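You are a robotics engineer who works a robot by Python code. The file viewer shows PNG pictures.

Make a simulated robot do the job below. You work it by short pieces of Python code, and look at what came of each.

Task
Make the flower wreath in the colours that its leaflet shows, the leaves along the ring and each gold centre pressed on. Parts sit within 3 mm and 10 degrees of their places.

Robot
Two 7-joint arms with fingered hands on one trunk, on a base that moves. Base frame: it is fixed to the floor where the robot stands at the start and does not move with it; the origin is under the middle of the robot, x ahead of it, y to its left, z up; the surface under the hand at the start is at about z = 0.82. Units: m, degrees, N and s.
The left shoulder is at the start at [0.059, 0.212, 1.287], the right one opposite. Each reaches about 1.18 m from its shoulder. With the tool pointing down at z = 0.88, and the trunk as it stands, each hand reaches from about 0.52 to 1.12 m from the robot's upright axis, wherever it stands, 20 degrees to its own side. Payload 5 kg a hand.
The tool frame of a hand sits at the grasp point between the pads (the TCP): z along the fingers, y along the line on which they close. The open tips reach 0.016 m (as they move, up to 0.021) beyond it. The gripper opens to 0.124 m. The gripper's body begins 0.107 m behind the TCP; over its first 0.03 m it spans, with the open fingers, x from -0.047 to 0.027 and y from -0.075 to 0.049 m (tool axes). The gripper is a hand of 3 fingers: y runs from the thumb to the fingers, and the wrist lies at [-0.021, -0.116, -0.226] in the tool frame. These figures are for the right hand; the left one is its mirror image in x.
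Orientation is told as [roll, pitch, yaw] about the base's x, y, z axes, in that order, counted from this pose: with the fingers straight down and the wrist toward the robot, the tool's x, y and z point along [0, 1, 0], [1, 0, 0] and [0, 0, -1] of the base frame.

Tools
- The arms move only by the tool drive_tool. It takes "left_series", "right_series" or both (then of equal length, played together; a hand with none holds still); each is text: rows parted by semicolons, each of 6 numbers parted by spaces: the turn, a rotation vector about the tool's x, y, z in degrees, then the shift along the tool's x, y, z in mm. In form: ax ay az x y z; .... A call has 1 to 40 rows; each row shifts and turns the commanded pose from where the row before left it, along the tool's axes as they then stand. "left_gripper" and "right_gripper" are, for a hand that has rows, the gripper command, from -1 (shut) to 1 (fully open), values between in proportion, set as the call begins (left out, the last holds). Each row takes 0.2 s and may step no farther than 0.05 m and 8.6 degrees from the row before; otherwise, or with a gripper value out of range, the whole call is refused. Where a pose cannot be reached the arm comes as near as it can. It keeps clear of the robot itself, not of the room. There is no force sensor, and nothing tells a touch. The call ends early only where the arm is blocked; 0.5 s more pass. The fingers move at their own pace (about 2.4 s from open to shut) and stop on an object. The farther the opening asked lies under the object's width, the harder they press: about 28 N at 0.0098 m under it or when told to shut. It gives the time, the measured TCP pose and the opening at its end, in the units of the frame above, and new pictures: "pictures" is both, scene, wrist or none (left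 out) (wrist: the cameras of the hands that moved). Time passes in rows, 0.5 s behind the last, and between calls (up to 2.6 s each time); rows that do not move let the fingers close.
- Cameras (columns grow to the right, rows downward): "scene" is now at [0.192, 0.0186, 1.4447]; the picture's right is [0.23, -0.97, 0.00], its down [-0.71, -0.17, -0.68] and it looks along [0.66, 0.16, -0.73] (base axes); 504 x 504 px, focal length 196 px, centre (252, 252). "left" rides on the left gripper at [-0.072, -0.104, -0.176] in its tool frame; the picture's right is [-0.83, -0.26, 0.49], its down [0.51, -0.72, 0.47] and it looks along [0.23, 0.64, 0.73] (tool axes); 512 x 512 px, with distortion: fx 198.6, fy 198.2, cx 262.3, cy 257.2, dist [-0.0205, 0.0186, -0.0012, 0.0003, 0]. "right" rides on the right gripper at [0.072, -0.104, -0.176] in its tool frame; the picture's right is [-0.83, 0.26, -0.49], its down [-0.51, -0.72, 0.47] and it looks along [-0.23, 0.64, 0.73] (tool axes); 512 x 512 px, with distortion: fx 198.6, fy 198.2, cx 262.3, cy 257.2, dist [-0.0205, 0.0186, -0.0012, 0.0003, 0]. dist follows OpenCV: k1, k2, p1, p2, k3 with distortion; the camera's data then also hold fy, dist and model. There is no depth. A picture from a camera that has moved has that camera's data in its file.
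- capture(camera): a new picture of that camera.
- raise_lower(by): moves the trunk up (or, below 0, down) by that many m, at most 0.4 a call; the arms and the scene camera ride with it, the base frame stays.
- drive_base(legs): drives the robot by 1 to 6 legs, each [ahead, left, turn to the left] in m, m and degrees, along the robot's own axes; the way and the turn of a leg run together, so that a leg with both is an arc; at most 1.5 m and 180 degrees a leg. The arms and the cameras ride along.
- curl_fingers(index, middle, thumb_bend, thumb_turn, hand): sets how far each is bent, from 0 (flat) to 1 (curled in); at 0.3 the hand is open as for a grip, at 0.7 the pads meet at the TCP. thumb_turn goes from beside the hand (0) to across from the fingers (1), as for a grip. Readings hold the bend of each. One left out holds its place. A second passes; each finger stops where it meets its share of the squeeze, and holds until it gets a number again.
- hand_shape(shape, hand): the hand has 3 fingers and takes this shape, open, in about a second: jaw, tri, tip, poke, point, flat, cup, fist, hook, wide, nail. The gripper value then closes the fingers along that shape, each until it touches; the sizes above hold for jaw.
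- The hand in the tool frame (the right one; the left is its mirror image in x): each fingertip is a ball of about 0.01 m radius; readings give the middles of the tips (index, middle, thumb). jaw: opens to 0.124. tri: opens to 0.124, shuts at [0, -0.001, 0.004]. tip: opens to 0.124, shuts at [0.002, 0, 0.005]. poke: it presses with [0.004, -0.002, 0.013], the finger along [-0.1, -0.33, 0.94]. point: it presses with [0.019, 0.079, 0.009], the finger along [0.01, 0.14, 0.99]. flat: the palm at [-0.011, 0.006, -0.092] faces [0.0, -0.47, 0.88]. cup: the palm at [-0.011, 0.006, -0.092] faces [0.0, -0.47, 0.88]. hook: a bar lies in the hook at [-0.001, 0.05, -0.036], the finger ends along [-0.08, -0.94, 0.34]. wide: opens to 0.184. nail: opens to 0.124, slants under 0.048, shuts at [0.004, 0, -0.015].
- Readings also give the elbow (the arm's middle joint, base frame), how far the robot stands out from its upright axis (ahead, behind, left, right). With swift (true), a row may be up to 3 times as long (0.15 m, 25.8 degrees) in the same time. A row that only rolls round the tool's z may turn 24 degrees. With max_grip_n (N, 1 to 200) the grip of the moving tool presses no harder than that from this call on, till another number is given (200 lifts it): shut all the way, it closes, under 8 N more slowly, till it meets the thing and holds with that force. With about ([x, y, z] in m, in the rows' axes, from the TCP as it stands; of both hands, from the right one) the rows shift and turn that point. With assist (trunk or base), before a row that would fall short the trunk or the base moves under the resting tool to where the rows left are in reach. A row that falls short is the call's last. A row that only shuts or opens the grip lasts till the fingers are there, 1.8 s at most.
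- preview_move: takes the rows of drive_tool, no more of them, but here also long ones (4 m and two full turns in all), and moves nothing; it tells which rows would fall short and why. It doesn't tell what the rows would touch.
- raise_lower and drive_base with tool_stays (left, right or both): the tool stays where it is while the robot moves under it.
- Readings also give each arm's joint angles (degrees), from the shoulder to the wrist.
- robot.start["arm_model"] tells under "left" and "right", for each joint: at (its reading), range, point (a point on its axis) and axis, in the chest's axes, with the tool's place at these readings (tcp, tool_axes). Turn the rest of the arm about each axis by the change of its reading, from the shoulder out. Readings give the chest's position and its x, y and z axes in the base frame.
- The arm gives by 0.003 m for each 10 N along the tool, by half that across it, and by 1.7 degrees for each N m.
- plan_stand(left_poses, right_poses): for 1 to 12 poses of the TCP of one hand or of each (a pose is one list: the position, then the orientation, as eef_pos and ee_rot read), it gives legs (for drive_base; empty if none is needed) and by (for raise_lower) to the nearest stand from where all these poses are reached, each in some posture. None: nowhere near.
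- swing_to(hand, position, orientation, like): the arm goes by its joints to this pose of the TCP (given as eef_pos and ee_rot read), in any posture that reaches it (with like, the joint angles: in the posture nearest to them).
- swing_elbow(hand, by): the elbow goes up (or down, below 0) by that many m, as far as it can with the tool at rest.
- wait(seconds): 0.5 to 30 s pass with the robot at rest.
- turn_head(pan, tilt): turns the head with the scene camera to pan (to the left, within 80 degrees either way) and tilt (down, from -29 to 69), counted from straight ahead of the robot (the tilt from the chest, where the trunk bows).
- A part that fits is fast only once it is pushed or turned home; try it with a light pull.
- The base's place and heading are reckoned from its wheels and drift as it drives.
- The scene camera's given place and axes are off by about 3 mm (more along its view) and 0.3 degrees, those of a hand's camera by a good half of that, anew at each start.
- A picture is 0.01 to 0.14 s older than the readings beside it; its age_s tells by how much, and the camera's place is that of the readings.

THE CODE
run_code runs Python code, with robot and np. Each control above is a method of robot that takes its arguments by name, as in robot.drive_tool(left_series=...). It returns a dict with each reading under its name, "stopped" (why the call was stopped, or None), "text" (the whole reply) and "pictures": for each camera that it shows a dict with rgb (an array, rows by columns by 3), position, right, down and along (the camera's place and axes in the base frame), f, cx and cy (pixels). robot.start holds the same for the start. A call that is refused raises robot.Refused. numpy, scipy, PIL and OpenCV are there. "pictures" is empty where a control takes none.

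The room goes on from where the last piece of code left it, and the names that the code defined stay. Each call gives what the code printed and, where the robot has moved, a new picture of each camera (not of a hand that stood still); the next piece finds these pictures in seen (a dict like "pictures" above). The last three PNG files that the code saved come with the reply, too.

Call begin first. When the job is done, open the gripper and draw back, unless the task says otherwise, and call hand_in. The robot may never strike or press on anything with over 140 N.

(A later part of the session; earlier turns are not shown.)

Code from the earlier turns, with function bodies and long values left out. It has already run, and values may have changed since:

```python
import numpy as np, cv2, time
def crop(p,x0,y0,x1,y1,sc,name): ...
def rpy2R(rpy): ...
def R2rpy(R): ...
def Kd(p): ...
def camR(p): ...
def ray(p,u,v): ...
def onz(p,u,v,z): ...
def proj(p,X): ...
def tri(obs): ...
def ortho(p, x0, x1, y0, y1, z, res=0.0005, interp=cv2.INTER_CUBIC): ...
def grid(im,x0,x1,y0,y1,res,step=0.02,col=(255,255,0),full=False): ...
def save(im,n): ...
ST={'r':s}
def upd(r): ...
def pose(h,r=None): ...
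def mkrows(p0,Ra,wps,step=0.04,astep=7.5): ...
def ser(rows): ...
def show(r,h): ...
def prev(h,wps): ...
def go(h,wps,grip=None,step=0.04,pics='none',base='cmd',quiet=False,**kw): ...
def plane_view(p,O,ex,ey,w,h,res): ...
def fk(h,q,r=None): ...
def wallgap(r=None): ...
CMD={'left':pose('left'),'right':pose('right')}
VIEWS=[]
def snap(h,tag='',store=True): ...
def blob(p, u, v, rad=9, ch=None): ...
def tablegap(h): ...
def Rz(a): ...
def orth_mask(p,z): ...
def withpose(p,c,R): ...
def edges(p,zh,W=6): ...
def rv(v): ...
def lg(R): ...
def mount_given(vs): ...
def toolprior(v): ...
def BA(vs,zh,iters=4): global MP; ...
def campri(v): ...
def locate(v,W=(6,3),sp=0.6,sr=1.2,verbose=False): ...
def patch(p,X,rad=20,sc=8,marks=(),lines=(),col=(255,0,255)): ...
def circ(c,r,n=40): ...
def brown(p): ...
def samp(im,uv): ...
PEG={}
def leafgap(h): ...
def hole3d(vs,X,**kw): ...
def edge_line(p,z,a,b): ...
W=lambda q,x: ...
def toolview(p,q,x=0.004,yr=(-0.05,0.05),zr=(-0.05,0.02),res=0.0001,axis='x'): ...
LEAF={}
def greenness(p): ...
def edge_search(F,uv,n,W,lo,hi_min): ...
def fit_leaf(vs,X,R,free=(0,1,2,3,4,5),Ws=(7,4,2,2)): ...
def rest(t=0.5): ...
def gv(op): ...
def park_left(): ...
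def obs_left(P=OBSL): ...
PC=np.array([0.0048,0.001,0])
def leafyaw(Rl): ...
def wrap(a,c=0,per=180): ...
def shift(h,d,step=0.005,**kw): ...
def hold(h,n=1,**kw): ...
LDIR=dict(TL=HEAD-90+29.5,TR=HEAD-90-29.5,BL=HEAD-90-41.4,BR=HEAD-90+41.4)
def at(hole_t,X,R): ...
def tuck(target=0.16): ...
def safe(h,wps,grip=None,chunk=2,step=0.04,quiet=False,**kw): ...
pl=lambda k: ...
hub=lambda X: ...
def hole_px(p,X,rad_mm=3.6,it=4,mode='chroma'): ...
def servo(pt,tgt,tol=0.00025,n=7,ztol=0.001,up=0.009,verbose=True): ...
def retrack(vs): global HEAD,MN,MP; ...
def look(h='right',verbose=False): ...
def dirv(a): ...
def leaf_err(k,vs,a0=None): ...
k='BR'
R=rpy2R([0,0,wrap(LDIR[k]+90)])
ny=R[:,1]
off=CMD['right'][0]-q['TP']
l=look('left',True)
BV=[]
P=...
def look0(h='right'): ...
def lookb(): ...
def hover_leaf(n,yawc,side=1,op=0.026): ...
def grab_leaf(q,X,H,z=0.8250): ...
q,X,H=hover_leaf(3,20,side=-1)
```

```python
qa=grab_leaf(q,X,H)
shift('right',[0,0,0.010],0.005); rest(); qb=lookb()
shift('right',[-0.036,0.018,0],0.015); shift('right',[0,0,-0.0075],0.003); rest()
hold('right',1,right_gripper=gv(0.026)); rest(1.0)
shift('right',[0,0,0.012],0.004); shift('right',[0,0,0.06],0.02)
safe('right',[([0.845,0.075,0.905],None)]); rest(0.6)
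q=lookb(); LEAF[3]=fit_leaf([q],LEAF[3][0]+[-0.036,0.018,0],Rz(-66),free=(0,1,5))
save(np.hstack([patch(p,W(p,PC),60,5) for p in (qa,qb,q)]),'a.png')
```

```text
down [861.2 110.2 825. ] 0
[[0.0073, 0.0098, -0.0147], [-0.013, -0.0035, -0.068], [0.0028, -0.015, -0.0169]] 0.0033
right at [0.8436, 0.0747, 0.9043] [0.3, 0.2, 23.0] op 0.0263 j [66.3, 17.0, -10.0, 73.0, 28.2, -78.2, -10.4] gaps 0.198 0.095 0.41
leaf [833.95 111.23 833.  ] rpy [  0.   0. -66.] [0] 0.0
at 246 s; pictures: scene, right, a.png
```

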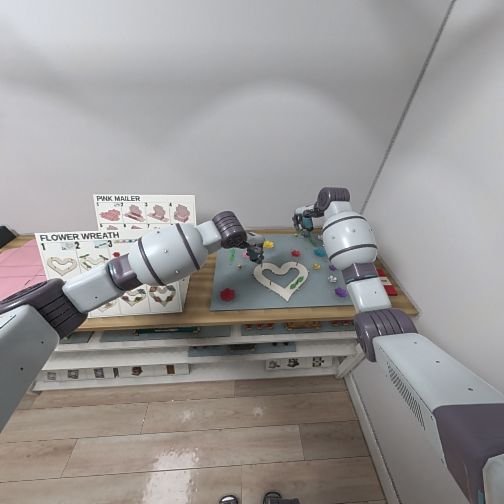

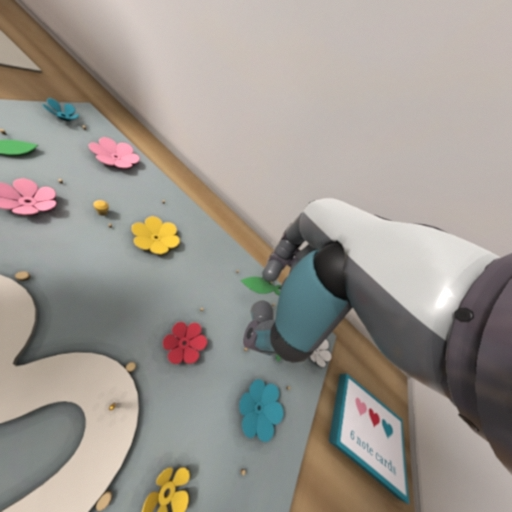

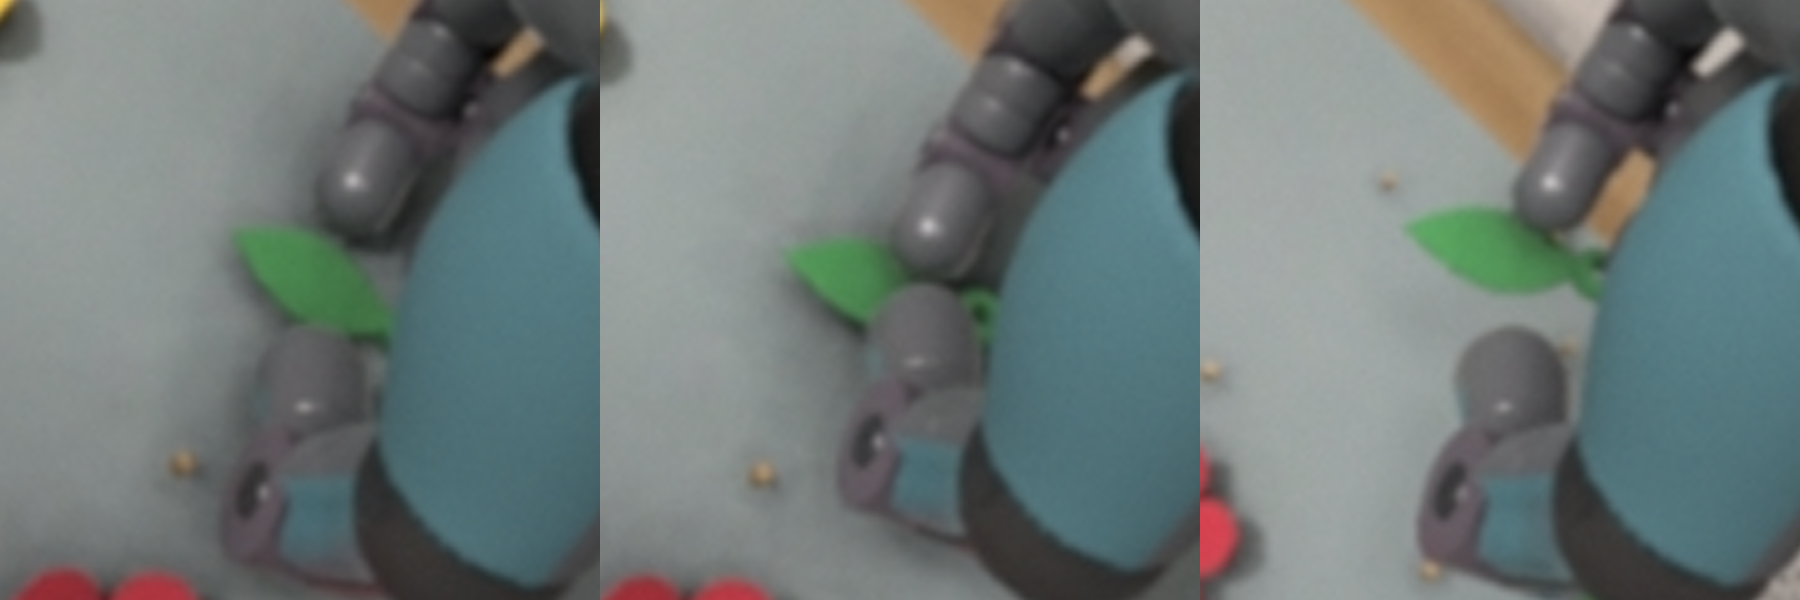

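```python
safe('right',[([0.85,-0.02,0.92],[0,0,0])]); rest(0.7); q=lookb()
save(np.hstack([grid(ortho(v,0.78,0.98,0.0,0.2,0.833,0.0004),0.78,0.98,0.0,0.2,0.0004,0.02) for v in (qa,qb,q)]),'b.png')
for p in (qa,qb): print(p['TP'],R2rpy(p['TR']))
save(np.hstack([patch(p,W(p,PC),40,8,marks=[W(p,PC+[0,0,-0.004])]) for p in (qa,qb,locate(VIEWS[[i for i,v in enumerate(VIEWS) if v['h']=='right' and abs(v['tp'][1]-0.367)<0.004 and v['tp'][2]<0.829][0]]))]),'a.png')
```

```text
right at [0.8502, -0.0197, 0.9199] [0.0, -0.2, -0.1] op 0.0265 j [64.7, 19.5, -6.3, 76.1, 15.8, -80.0, 7.6] gaps 0.177 0.1 0.484
[0.86124564 0.11021329 0.82503642] [ 0.16919781  0.15162718 22.86328266]
[0.86118275 0.11019546 0.83528754] [ 0.21030084  0.17697322 22.85321654]
at 249 s; pictures: scene, right, b.png, a.png
```

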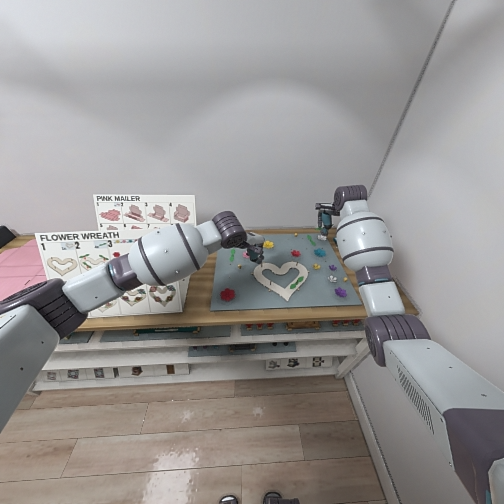

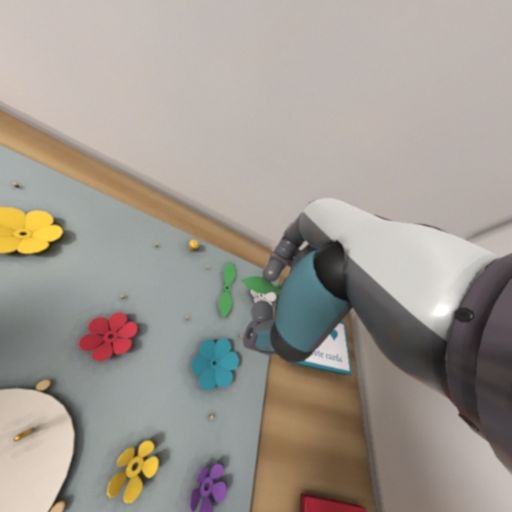

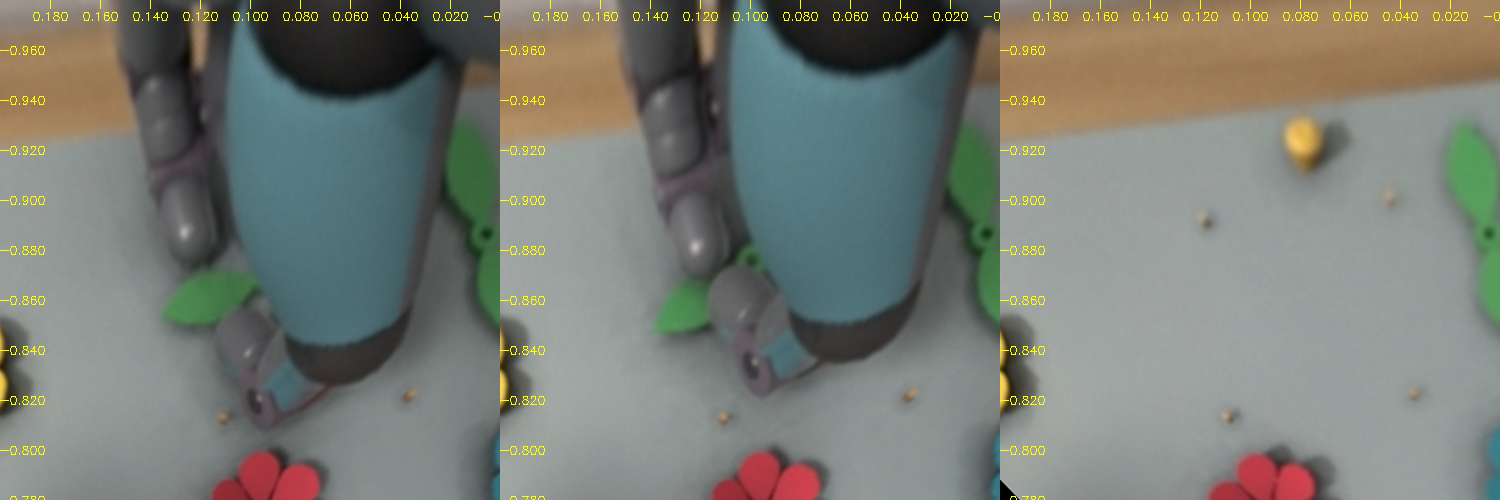

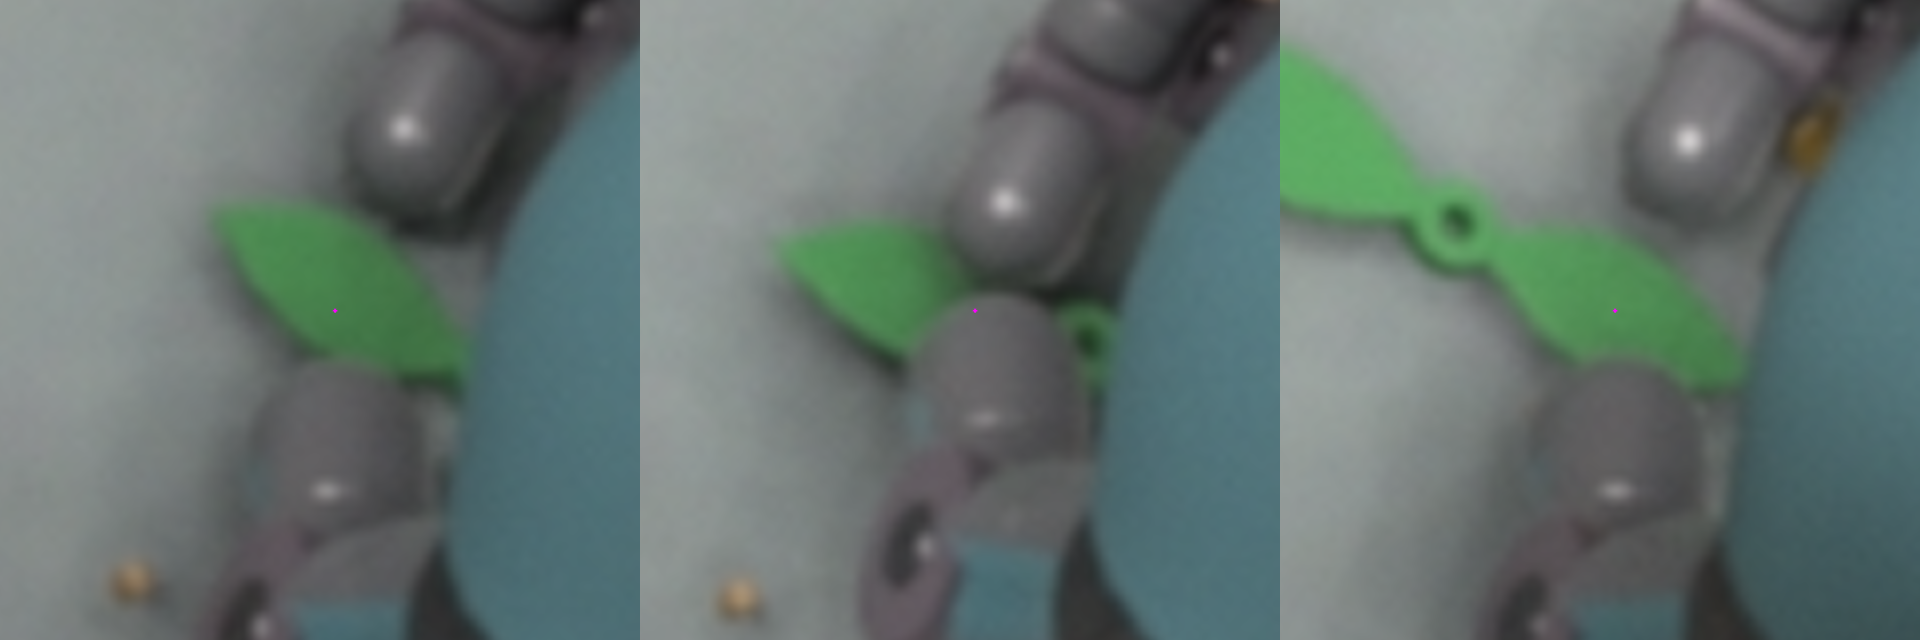

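```python
safe('right',[([0.70,-0.0,0.90],[0,0,10],0.025),([0.555,0.03,0.885],[0,0,25],0.025),([0.555,0.03,0.86],[0,0,25],0.01)]); rest(0.7)
q=look(verbose=True); l=look('left',True)
save(np.hstack([patch(p,W(q,PC),55,8) for p in (q,l)]),'a.png')
X,Rl=fit_leaf([q,l],W(q,[-0.015,0.014,-0.006]),q['TR']@Rz(10)@np.diag([1,-1,-1]),Ws=(12,8,5,3,2))
print((q['TR'].T@(X-q['TP'])*1000).round(1))
```

```text
right at [0.556, 0.0322, 0.862] [-0.2, 0.2, 25.0] op 0.0265 j [30.5, 25.9, -0.5, 119.9, 32.8, -87.2, -2.1] gaps 0.121 0.138 0.419
locate right 281 0.077 [0.5 0.  0.5 0.2 0.2 0.7] TCP [556.22  31.81 862.39]
locate left 311 0.047 [-0.9  0.  -0.5  0.   0.1 -0.2] TCP [638.68 281.46 899.48]
leaf [575.26  24.18 868.4 ] rpy [1.000e-01 2.000e-01 1.051e+02] [0, 0] 0.0
[-15.  14.  -6.]
at 257 s; pictures: scene, right, a.png
```

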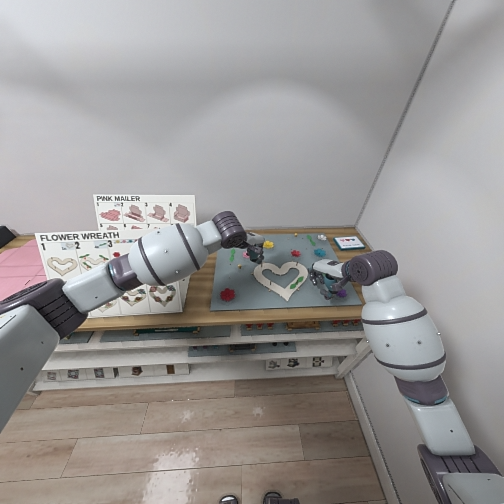

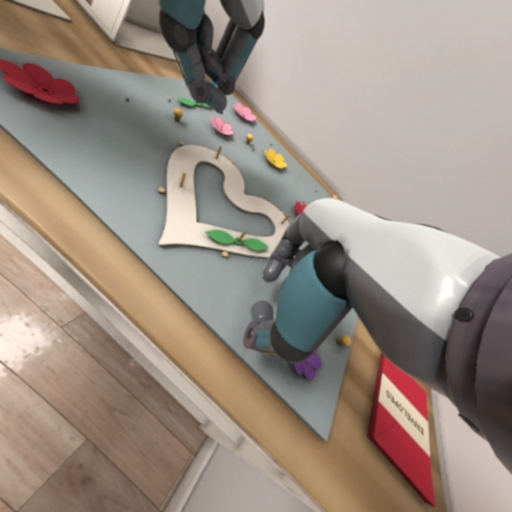

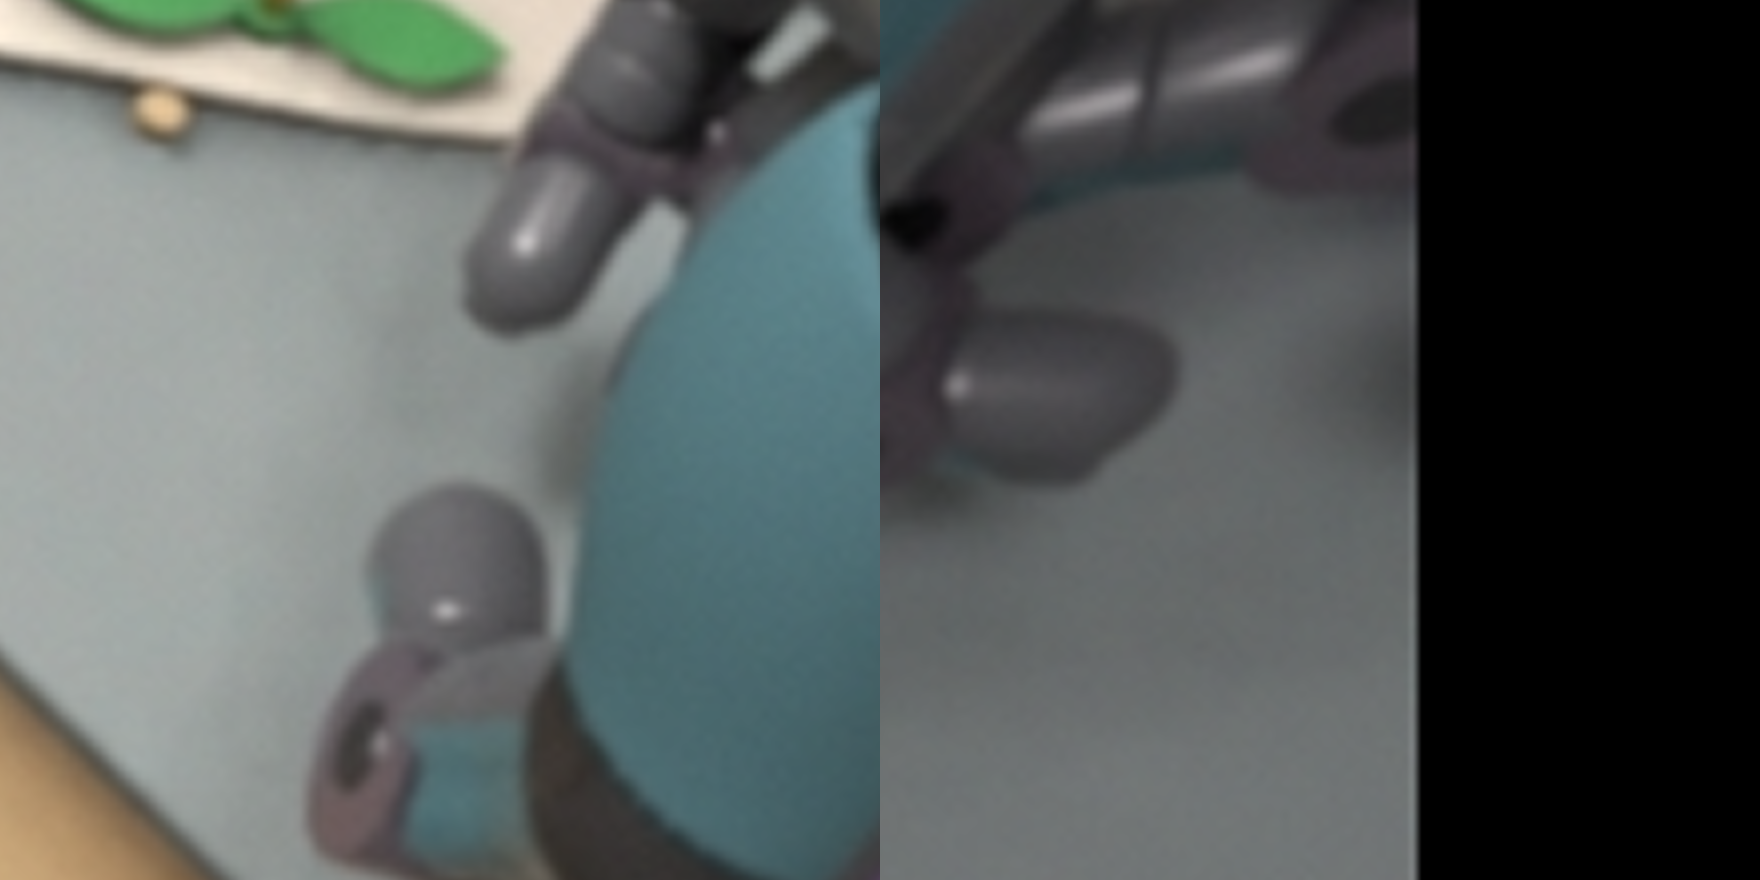

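```python
safe('right',[([0.555,0.03,0.93],[0,0,15]),([0.70,-0.06,0.97],[0,0,-10])]); rest(0.7)
q=look(verbose=True); l=look('left',True)
save(np.hstack([grid(ortho(v,0.50,0.98,-0.2,0.2,0.833,0.0005),0.50,0.98,-0.2,0.2,0.0005,0.04) for v in (q,l)]),'a.png')
```

```text
right at [0.701, -0.0598, 0.9693] [-0.2, 0.1, -10.1] op 0.0265 j [51.5, 24.3, -0.4, 105.1, 13.7, -97.9, 18.9] gaps 0.136 0.131 0.497
locate right 134 0.059 [-0.3  2.3  0.1  1.1  0.2 -0.3] TCP [700.9  -57.31 970.11]
locate left 311 0.053 [-0.7  0.5 -0.2  0.2  0.1  0.3] TCP [638.75 281.5  899.37]
at 262 s; pictures: scene, right, a.png
```

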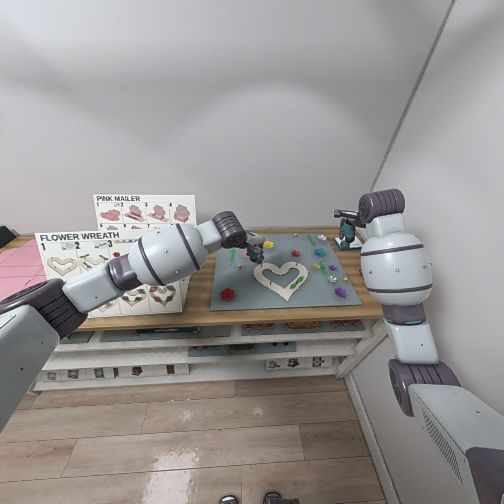

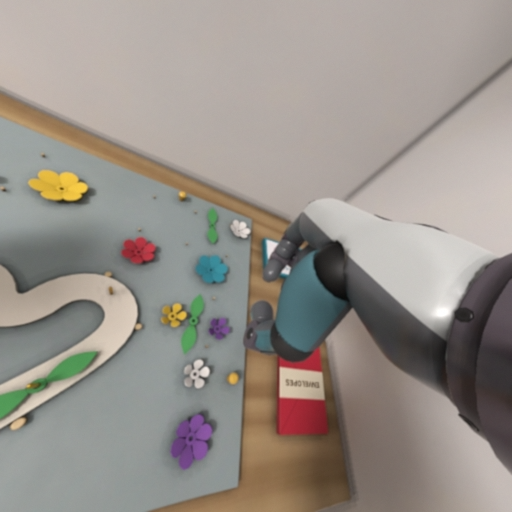

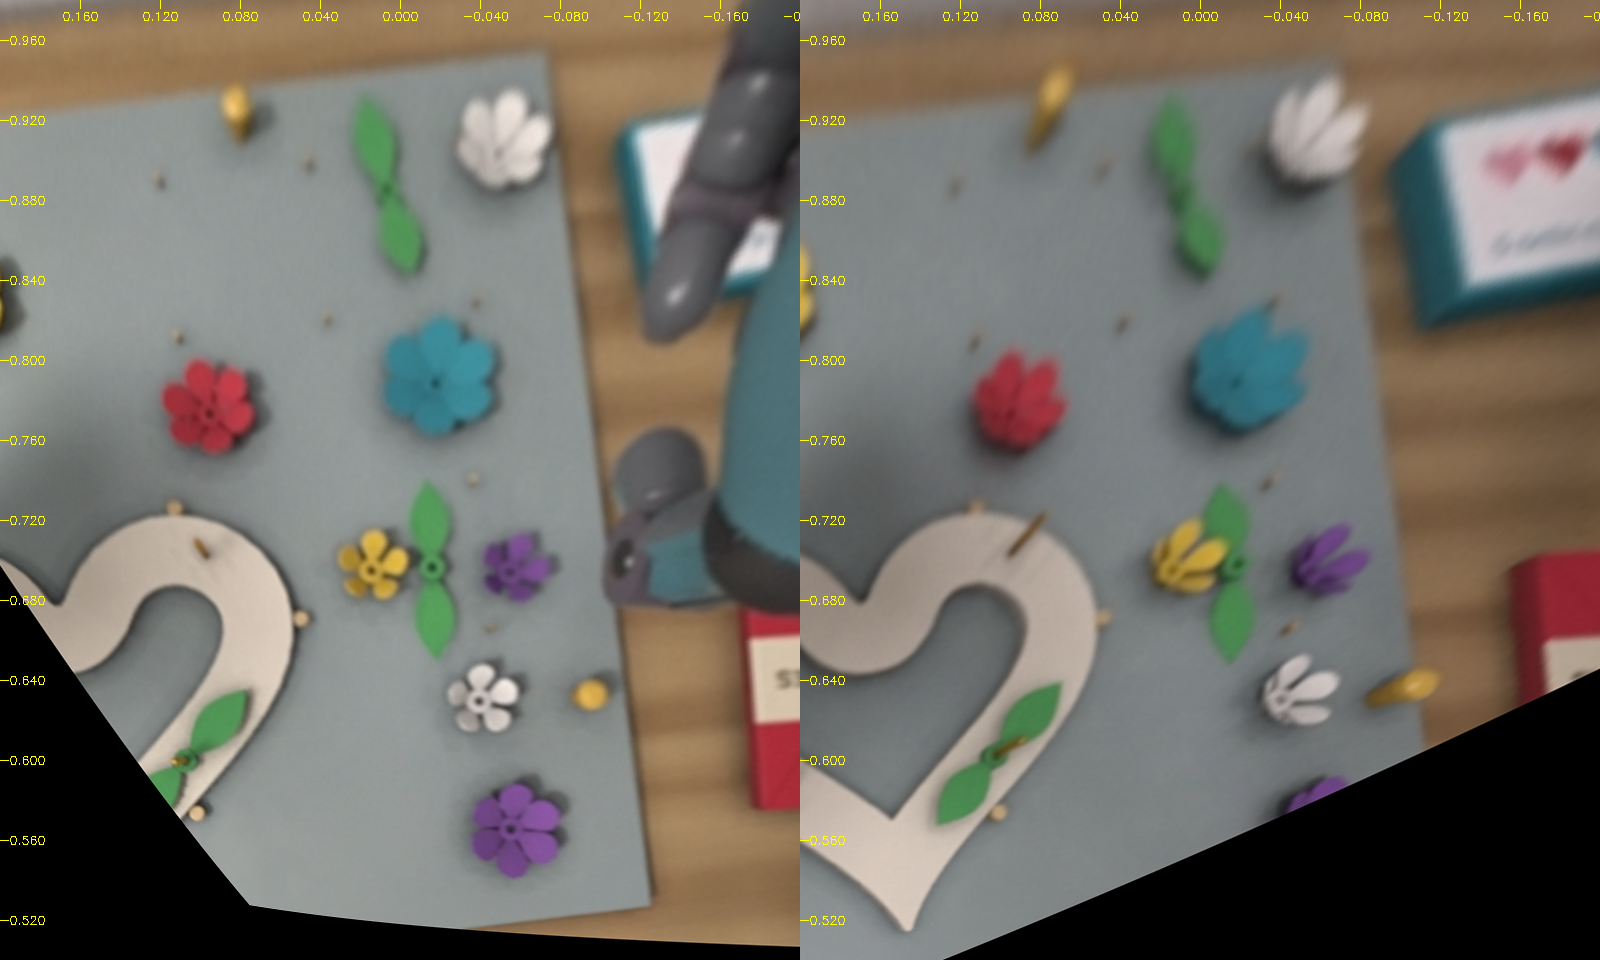

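```python
LEAF[3]=fit_leaf([q,l],[0.696,-0.016,0.833],Rz(3),free=(0,1,5))
r=upd(robot.hand_shape(shape='poke',hand='right')); print(r['right_fingertips'],r['right_opening'])
X,Rl=LEAF[3]; PK=np.array([0.004,-0.002,0.013]); R=rpy2R([0,0,0])
c=X-Rl[:,0]*0.026; print(c)
safe('right',[(at(PK,np.r_[c[:2],0.89],R),R,0.03),(at(PK,np.r_[c[:2],0.86],R),R,0.015)]); rest(0.7)
q=look(verbose=True); l=look('left'); print(ST['r']['right_fingertips'])
save(np.hstack([patch(p,c,55,8,marks=[c,W(q,PK)]) for p in (q,l)]),'a.png')
```

```text
leaf [696.   -15.42 833.  ] rpy [0.  0.  3.6] [84, 78] 0.35
[[0.004, 0.0077, 0.0055], [-0.0135, -0.0042, -0.0508], [0.0152, 0.0005, -0.0456]] 0.0
[ 0.67004941 -0.01702855  0.833     ]
right at [0.6725, -0.0207, 0.8742] [-0.1, 0.0, 0.1] op 0.0 j [42.0, 23.1, -1.7, 106.1, 17.3, -87.5, 13.4] gaps 0.143 0.104 0.472
locate right 195 0.054 [0.3 1.3 0.9 0.2 0.1 0.7] TCP [672.53 -19.56 874.64]
[[0.0042, 0.001, 0.0035], [-0.0126, -0.0044, -0.0572], [0.0084, -0.0051, -0.0493]]
at 267 s; pictures: scene, right, a.png
```

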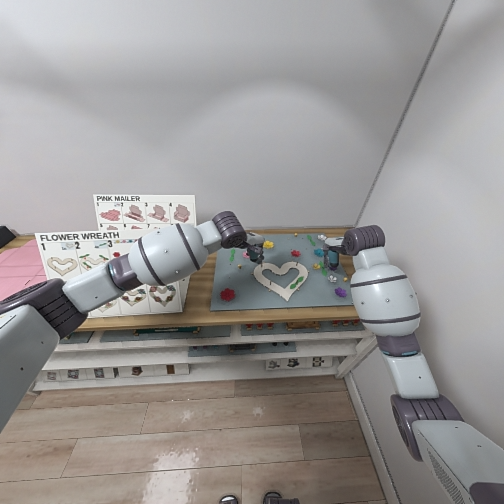

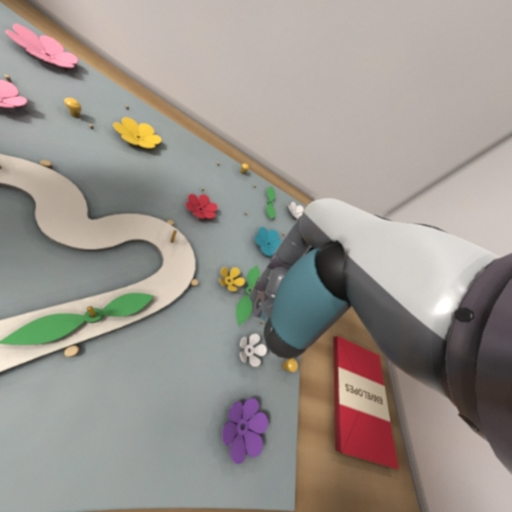

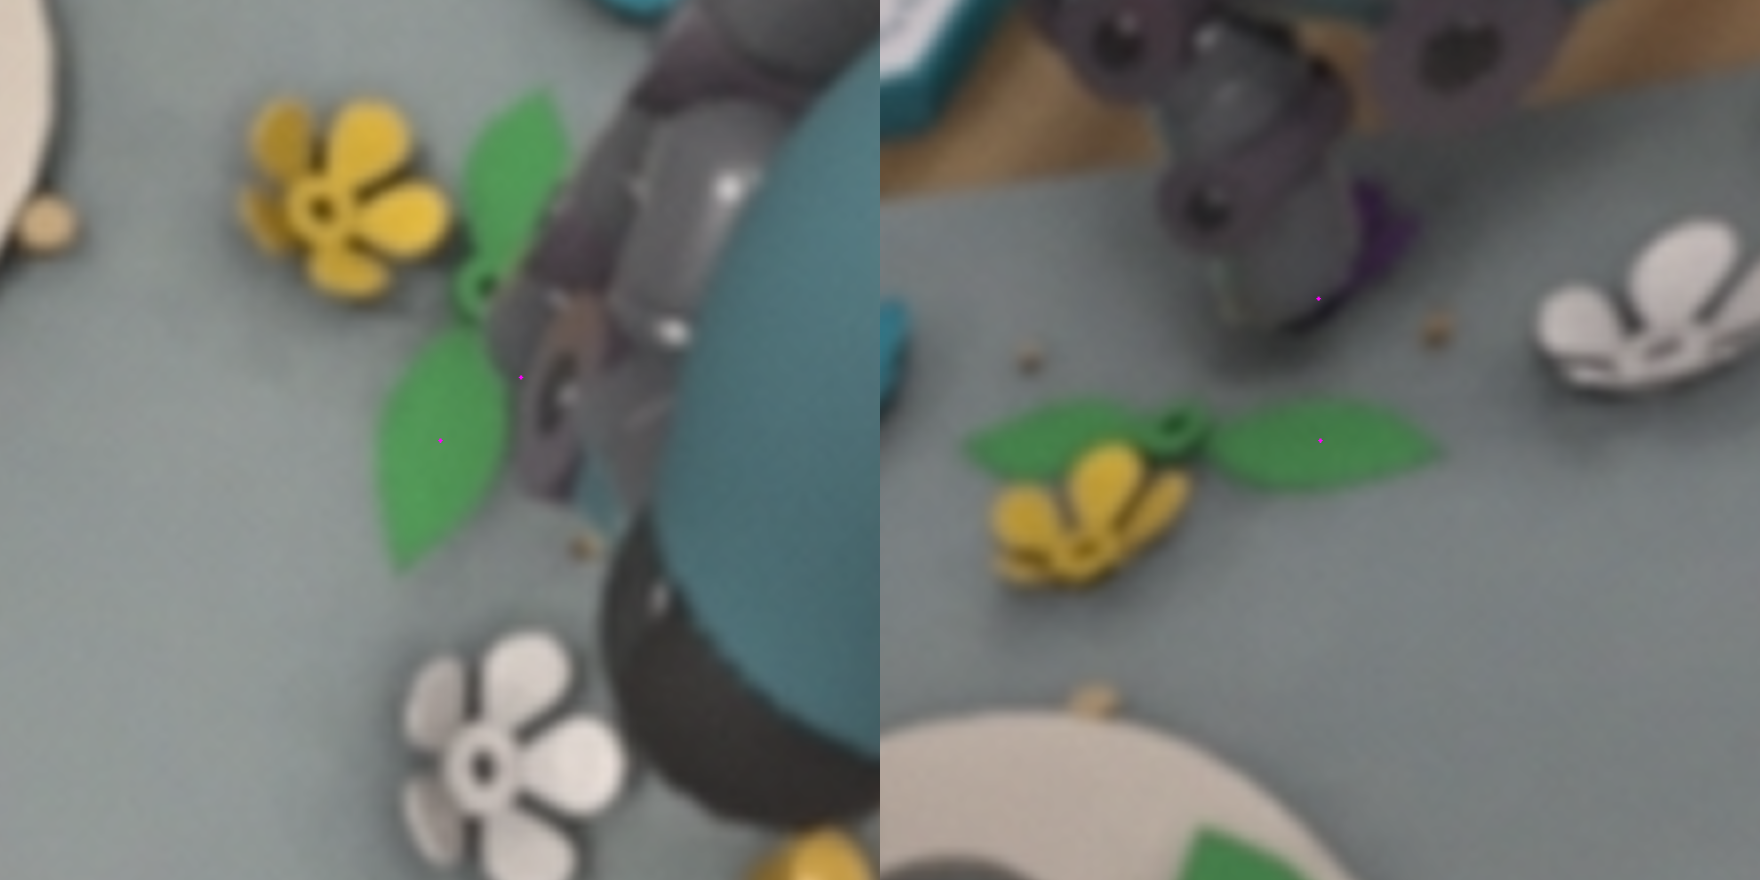

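```python
BC=np.array([0.0048,0.002,0.0035]); R=rpy2R([0,-15,0])
safe('right',[(at(BC,np.r_[c[:2],0.87],R),R,0.01)]); rest()
q=look(); e=np.r_[c[:2],0.848]-W(q,BC); shift('right',e,0.005); rest()
for i in range(7):
    q0=look(); shift('right',[0,0,-0.001]); rest(); q=look(); z=W(q,BC)[2]
    print(round(z*1000,2),round((q['TP'][2]-q0['TP'][2])*1000,2),ST['r']['right_fingertips'][0],((W(q,BC)-c)*1000).round(1))
    if z<0.8415 or (z<0.845 and q0['TP'][2]-q['TP'][2]<0.0005): break
l0=look('left')
shift('right',[-0.028,0.010,0],0.004); rest(); q=look(); l=look('left')
save(np.hstack([grid(ortho(v,0.58,0.76,-0.09,0.07,0.833,0.0003),0.58,0.76,-0.09,0.07,0.0003,0.02) for v in (l0,l,q)]),'a.png')
```

```text
right at [0.6671, -0.021, 0.8728] [-0.1, -15.0, 0.1] op 0.0 j [32.9, 22.2, 0.7, 112.9, 12.2, -71.1, 14.4] gaps 0.149 0.103 0.472
847.2 -0.93 [0.0042, 0.001, 0.0035] [-0.3  0.5 14.2]
846.2 -1.0 [0.0042, 0.001, 0.0035] [-0.3  0.5 13.2]
845.73 -0.48 [0.0042, 0.001, 0.0035] [-0.2  0.  12.7]
844.66 -1.06 [0.0042, 0.001, 0.0035] [-0.   0.1 11.7]
843.15 -1.51 [0.0042, 0.001, 0.0035] [ 0.   0.1 10.1]
842.15 -0.98 [0.0042, 0.001, 0.0035] [-0.   0.1  9.2]
841.72 -0.45 [0.0055, 0.0008, 0.0025] [-0.2  0.   8.7]
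at 280 s; pictures: scene, right, a.png
```

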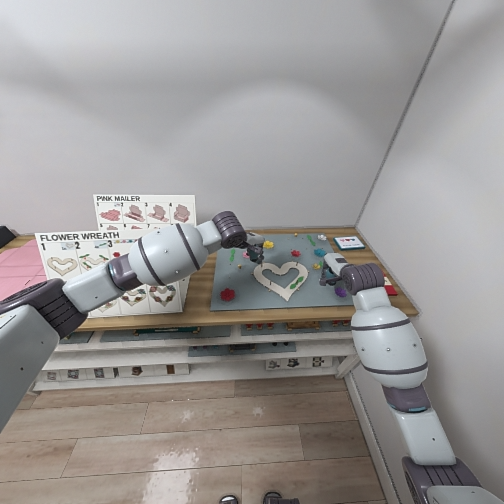

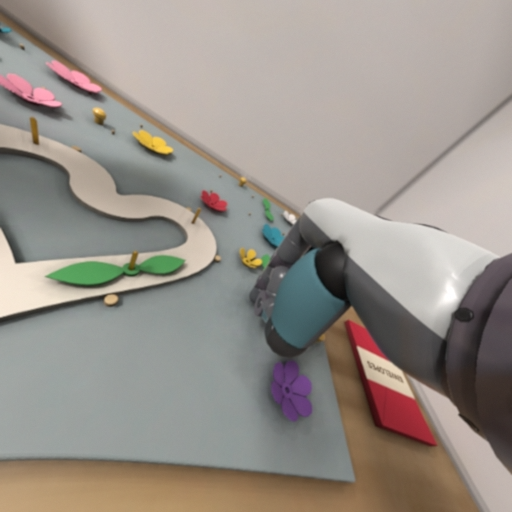

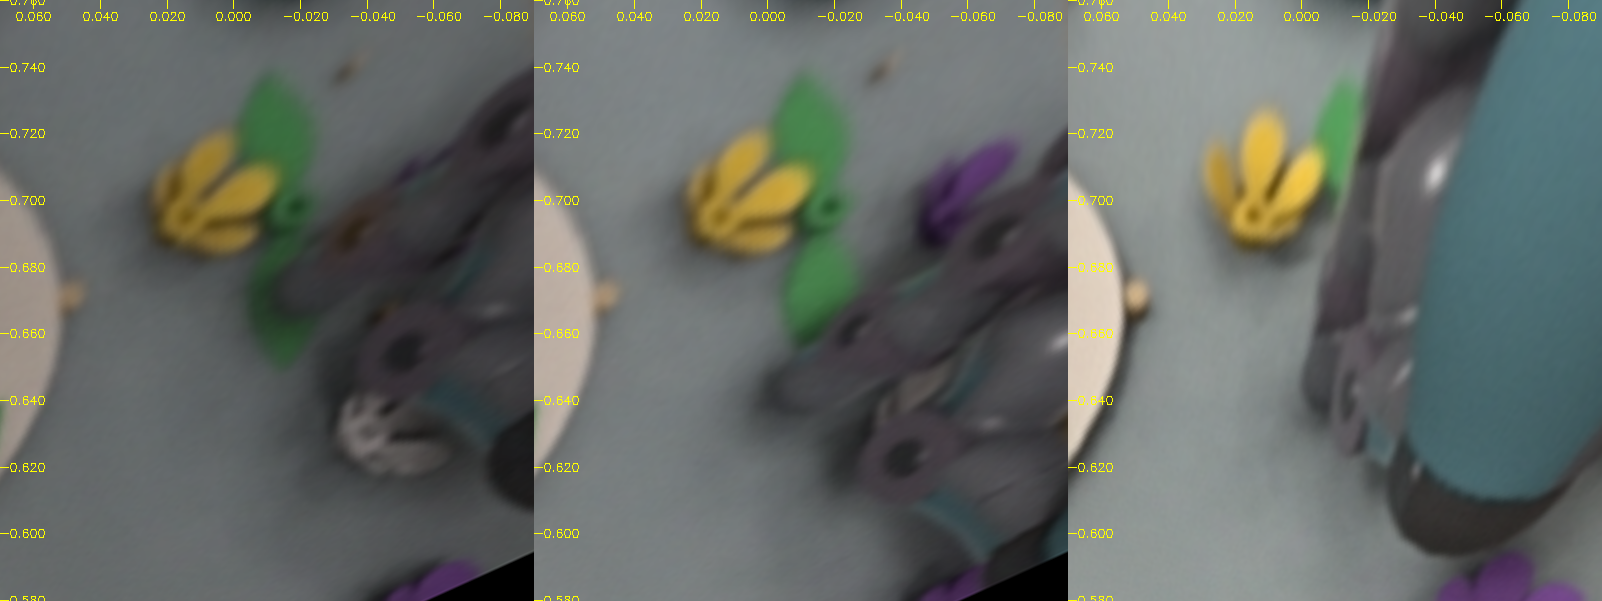

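```python
shift('right',[0,0,0.012],0.004); rest(); q=look()
shift('right',np.r_[c[:2]+[0.003,0],0.853]-W(q,BC),0.01); rest(); q=look()
shift('right',np.r_[c[:2]+[0.003,0],0.839]-W(q,BC),0.003); rest(); q=look(); print(((W(q,BC)-c)*1000).round(1),ST['r']['right_fingertips'][0])
l0=look('left')
shift('right',[-0.012,0.002,0],0.002); rest(); q=look(); l=look('left'); print(((W(q,BC)-c)*1000).round(1),ST['r']['right_fingertips'][0])
save(np.hstack([grid(ortho(v,0.58,0.76,-0.09,0.07,0.833,0.0003),0.58,0.76,-0.09,0.07,0.0003,0.02) for v in (l0,l,q)]),'a.png')
```

```text
[3.2 1.3 8.6] [0.0048, -0.0001, 0.004]
[-7.6  3.4  8.9] [0.0038, 0.0029, 0.0049]
at 287 s; pictures: scene, right, a.png
```

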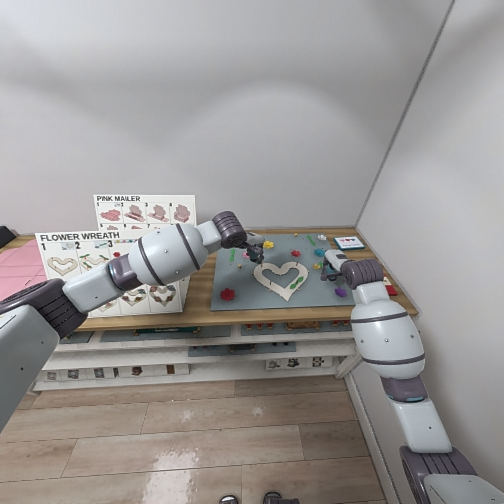

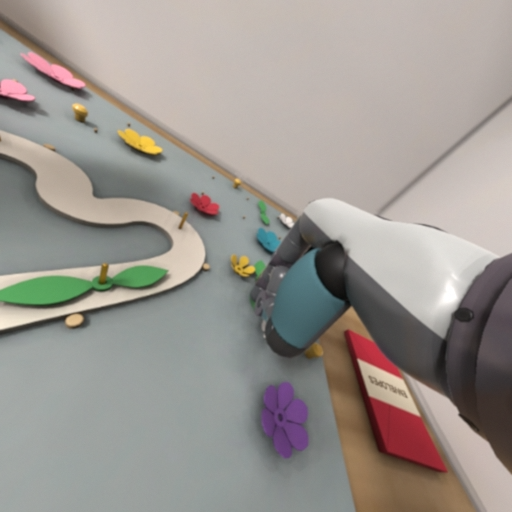

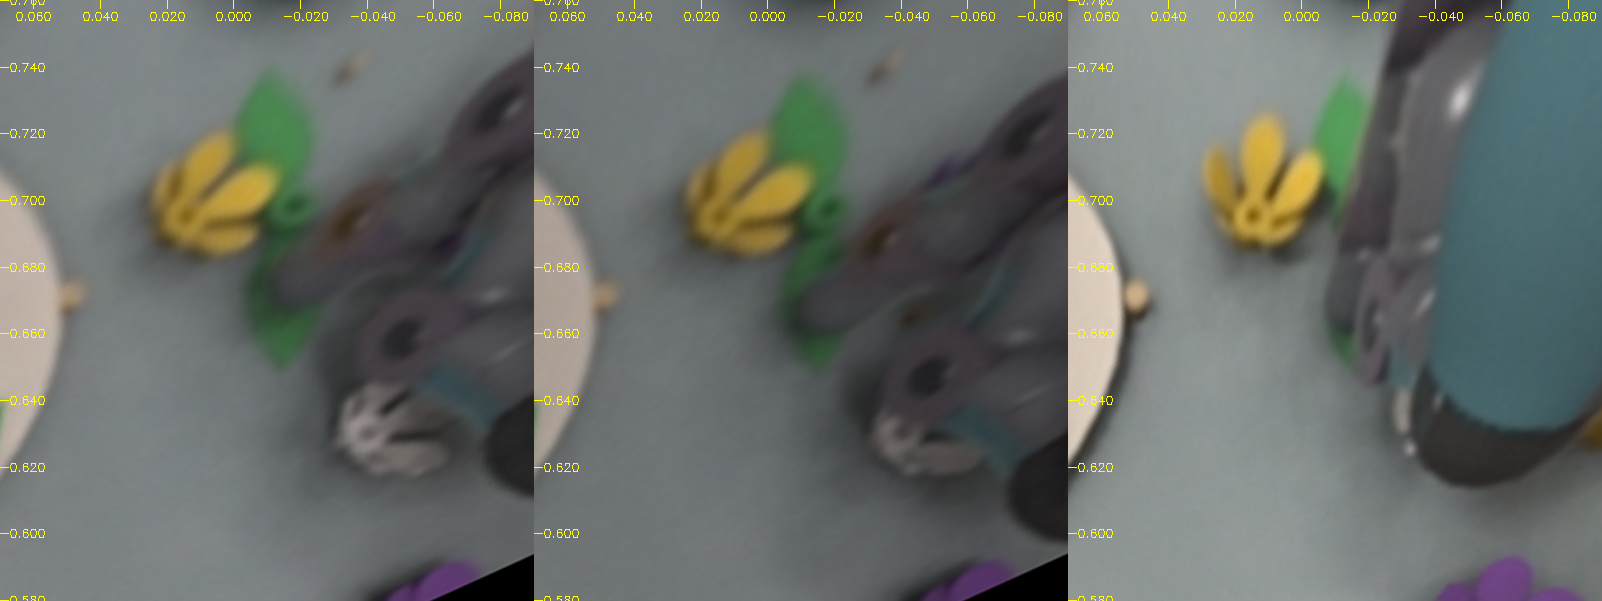

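```python
shift('right',[0,0,0.015],0.004); shift('right',[0,0,0.05],0.02)
safe('right',[([0.60,-0.06,0.96],[0,0,5]),([0.55,-0.10,0.97],[0,0,15])])
upd(robot.hand_shape(shape='nail',hand='right')); hold('right',1,right_gripper=gv(0.026))
upd(robot.hand_shape(shape='nail',hand='left')); hold('left',1,left_gripper=gv(0.026)); rest(1.5)
print(ST['r']['left_fingertips'],ST['r']['right_fingertips'])
prev('left',[([0.726,-0.012,0.90],[0,0,-86]),([0.726,-0.012,0.825],None)])
prev('left',[([0.91,0.012,0.90],[0,0,-75]),([0.91,0.012,0.825],None)])
```

```text
tuck 0.108 -> 0.243
right at [0.5501, -0.0992, 0.9699] [-0.2, 0.0, 14.8] op 0.0 j [37.1, 21.4, 19.9, 122.9, 32.4, -105.4, -9.1] gaps 0.143 0.189 0.547
[[-0.0045, 0.0231, -0.0144], [0.0121, -0.0057, -0.0553], [-0.0028, -0.0242, -0.017]] [[0.0049, 0.0234, -0.0149], [-0.0129, -0.0039, -0.0559], [0.0024, -0.024, -0.0164]]
every row is in reach
left fingertips at the last pose, as now bent (base frame): [[0.722, -0.034, 0.84], [0.738, -0.005, 0.881], [0.721, 0.013, 0.842]]
left hand would fall short: row 6, 7, 8, 9, 10 (row 6: the arm is stretched; short by 0.009 m and 1.0 degrees; no clear posture reaches the last pose from here; it does with the base 0.2 m ahead and 0.0 to the left and the trunk moved by -0.15; with assist the robot looks for a place from which the rows are in reach)
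left fingertips at the last pose, as now bent (base frame): [[0.911, -0.011, 0.84], [0.921, 0.02, 0.881], [0.901, 0.035, 0.842]]
at 302 s; pictures: scene, right, left
```

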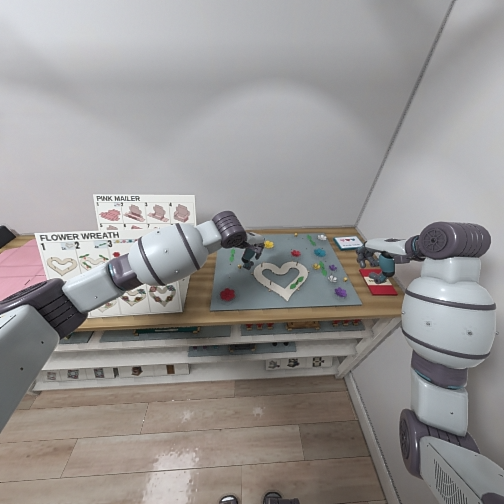

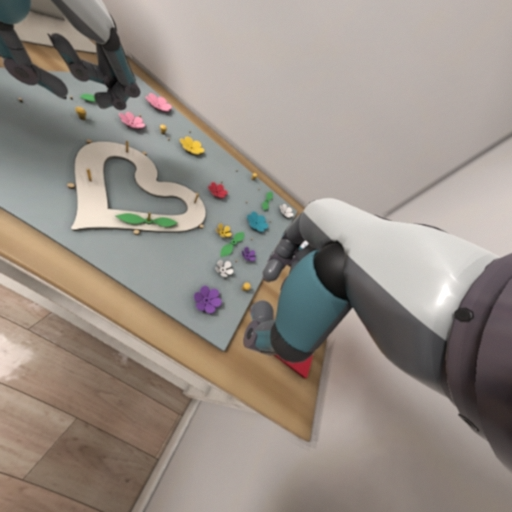

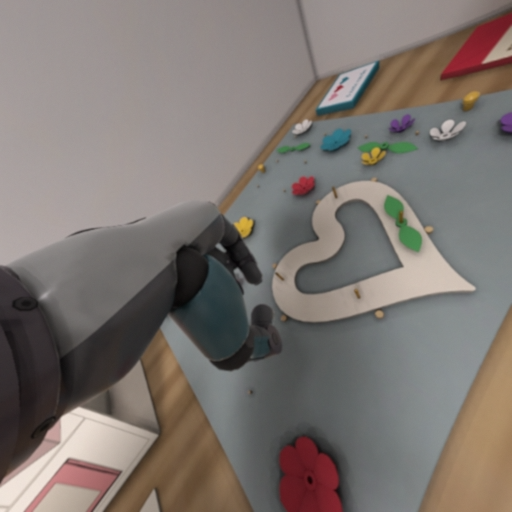

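```python
PCL=PC*[-1,1,1]
X,Rl=LEAF[3]; yaw=wrap(leafyaw(Rl)+90,-80); R=rpy2R([0,0,yaw]); H=PCL+[-0.028,0,0]; tgt=X-R@H; print(yaw,tgt)
safe('left',[([0.68,0.15,0.93],[0,0,-55]),(np.r_[tgt[:2],0.91],R)])
safe('left',[(np.r_[tgt[:2],0.856],R,0.02)]); rest(0.7)
l=look('left',True); q=look('right',True)
X,Rl=fit_leaf([q,l],X,Rl,free=(0,1,5)); print('hub in tool',(l['TR'].T@(X-l['TP'])*1000).round(1),'want',H*1000)
ft=np.array(ST['r']['left_fingertips'])
save(np.hstack([patch(p,W(l,PCL),r_,int(420/r_),marks=[X,W(l,ft[0]),W(l,ft[2])]) for p,r_ in ((l,60),(q,42))]),'a.png')
```

```text
-86.44874961371835 [ 0.72867456 -0.01238832  0.833     ]
left at [0.7284, -0.0123, 0.9107] [-0.2, 0.0, -86.5] op 0.0269 j [96.9, -12.9, -76.6, 35.6, 96.7, -63.0, -53.9] gaps 0.146 0.211 0.17
left at [0.7285, -0.0131, 0.8551] [-0.1, 0.0, -86.4] op 0.0269 j [95.0, -15.2, -80.4, 29.5, 100.8, -59.8, -59.4] gaps 0.146 0.156 0.179
locate left 93 0.097 [-0.5  3.   0.7  0.4  0.2 -0.8] TCP [727.72  -9.75 856.47]
locate right 300 0.067 [ 0.2  0.6  0.7  0.6 -0.4  1.4] TCP [550.3  -97.79 970.82]
leaf [694.92 -15.34 833.  ] rpy [0.  0.  3.3] [84, 77] 0.24
hub in tool [-33.    3.6  23.5] want [-32.8   1.    0. ]
at 310 s; pictures: scene, left, a.png
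```

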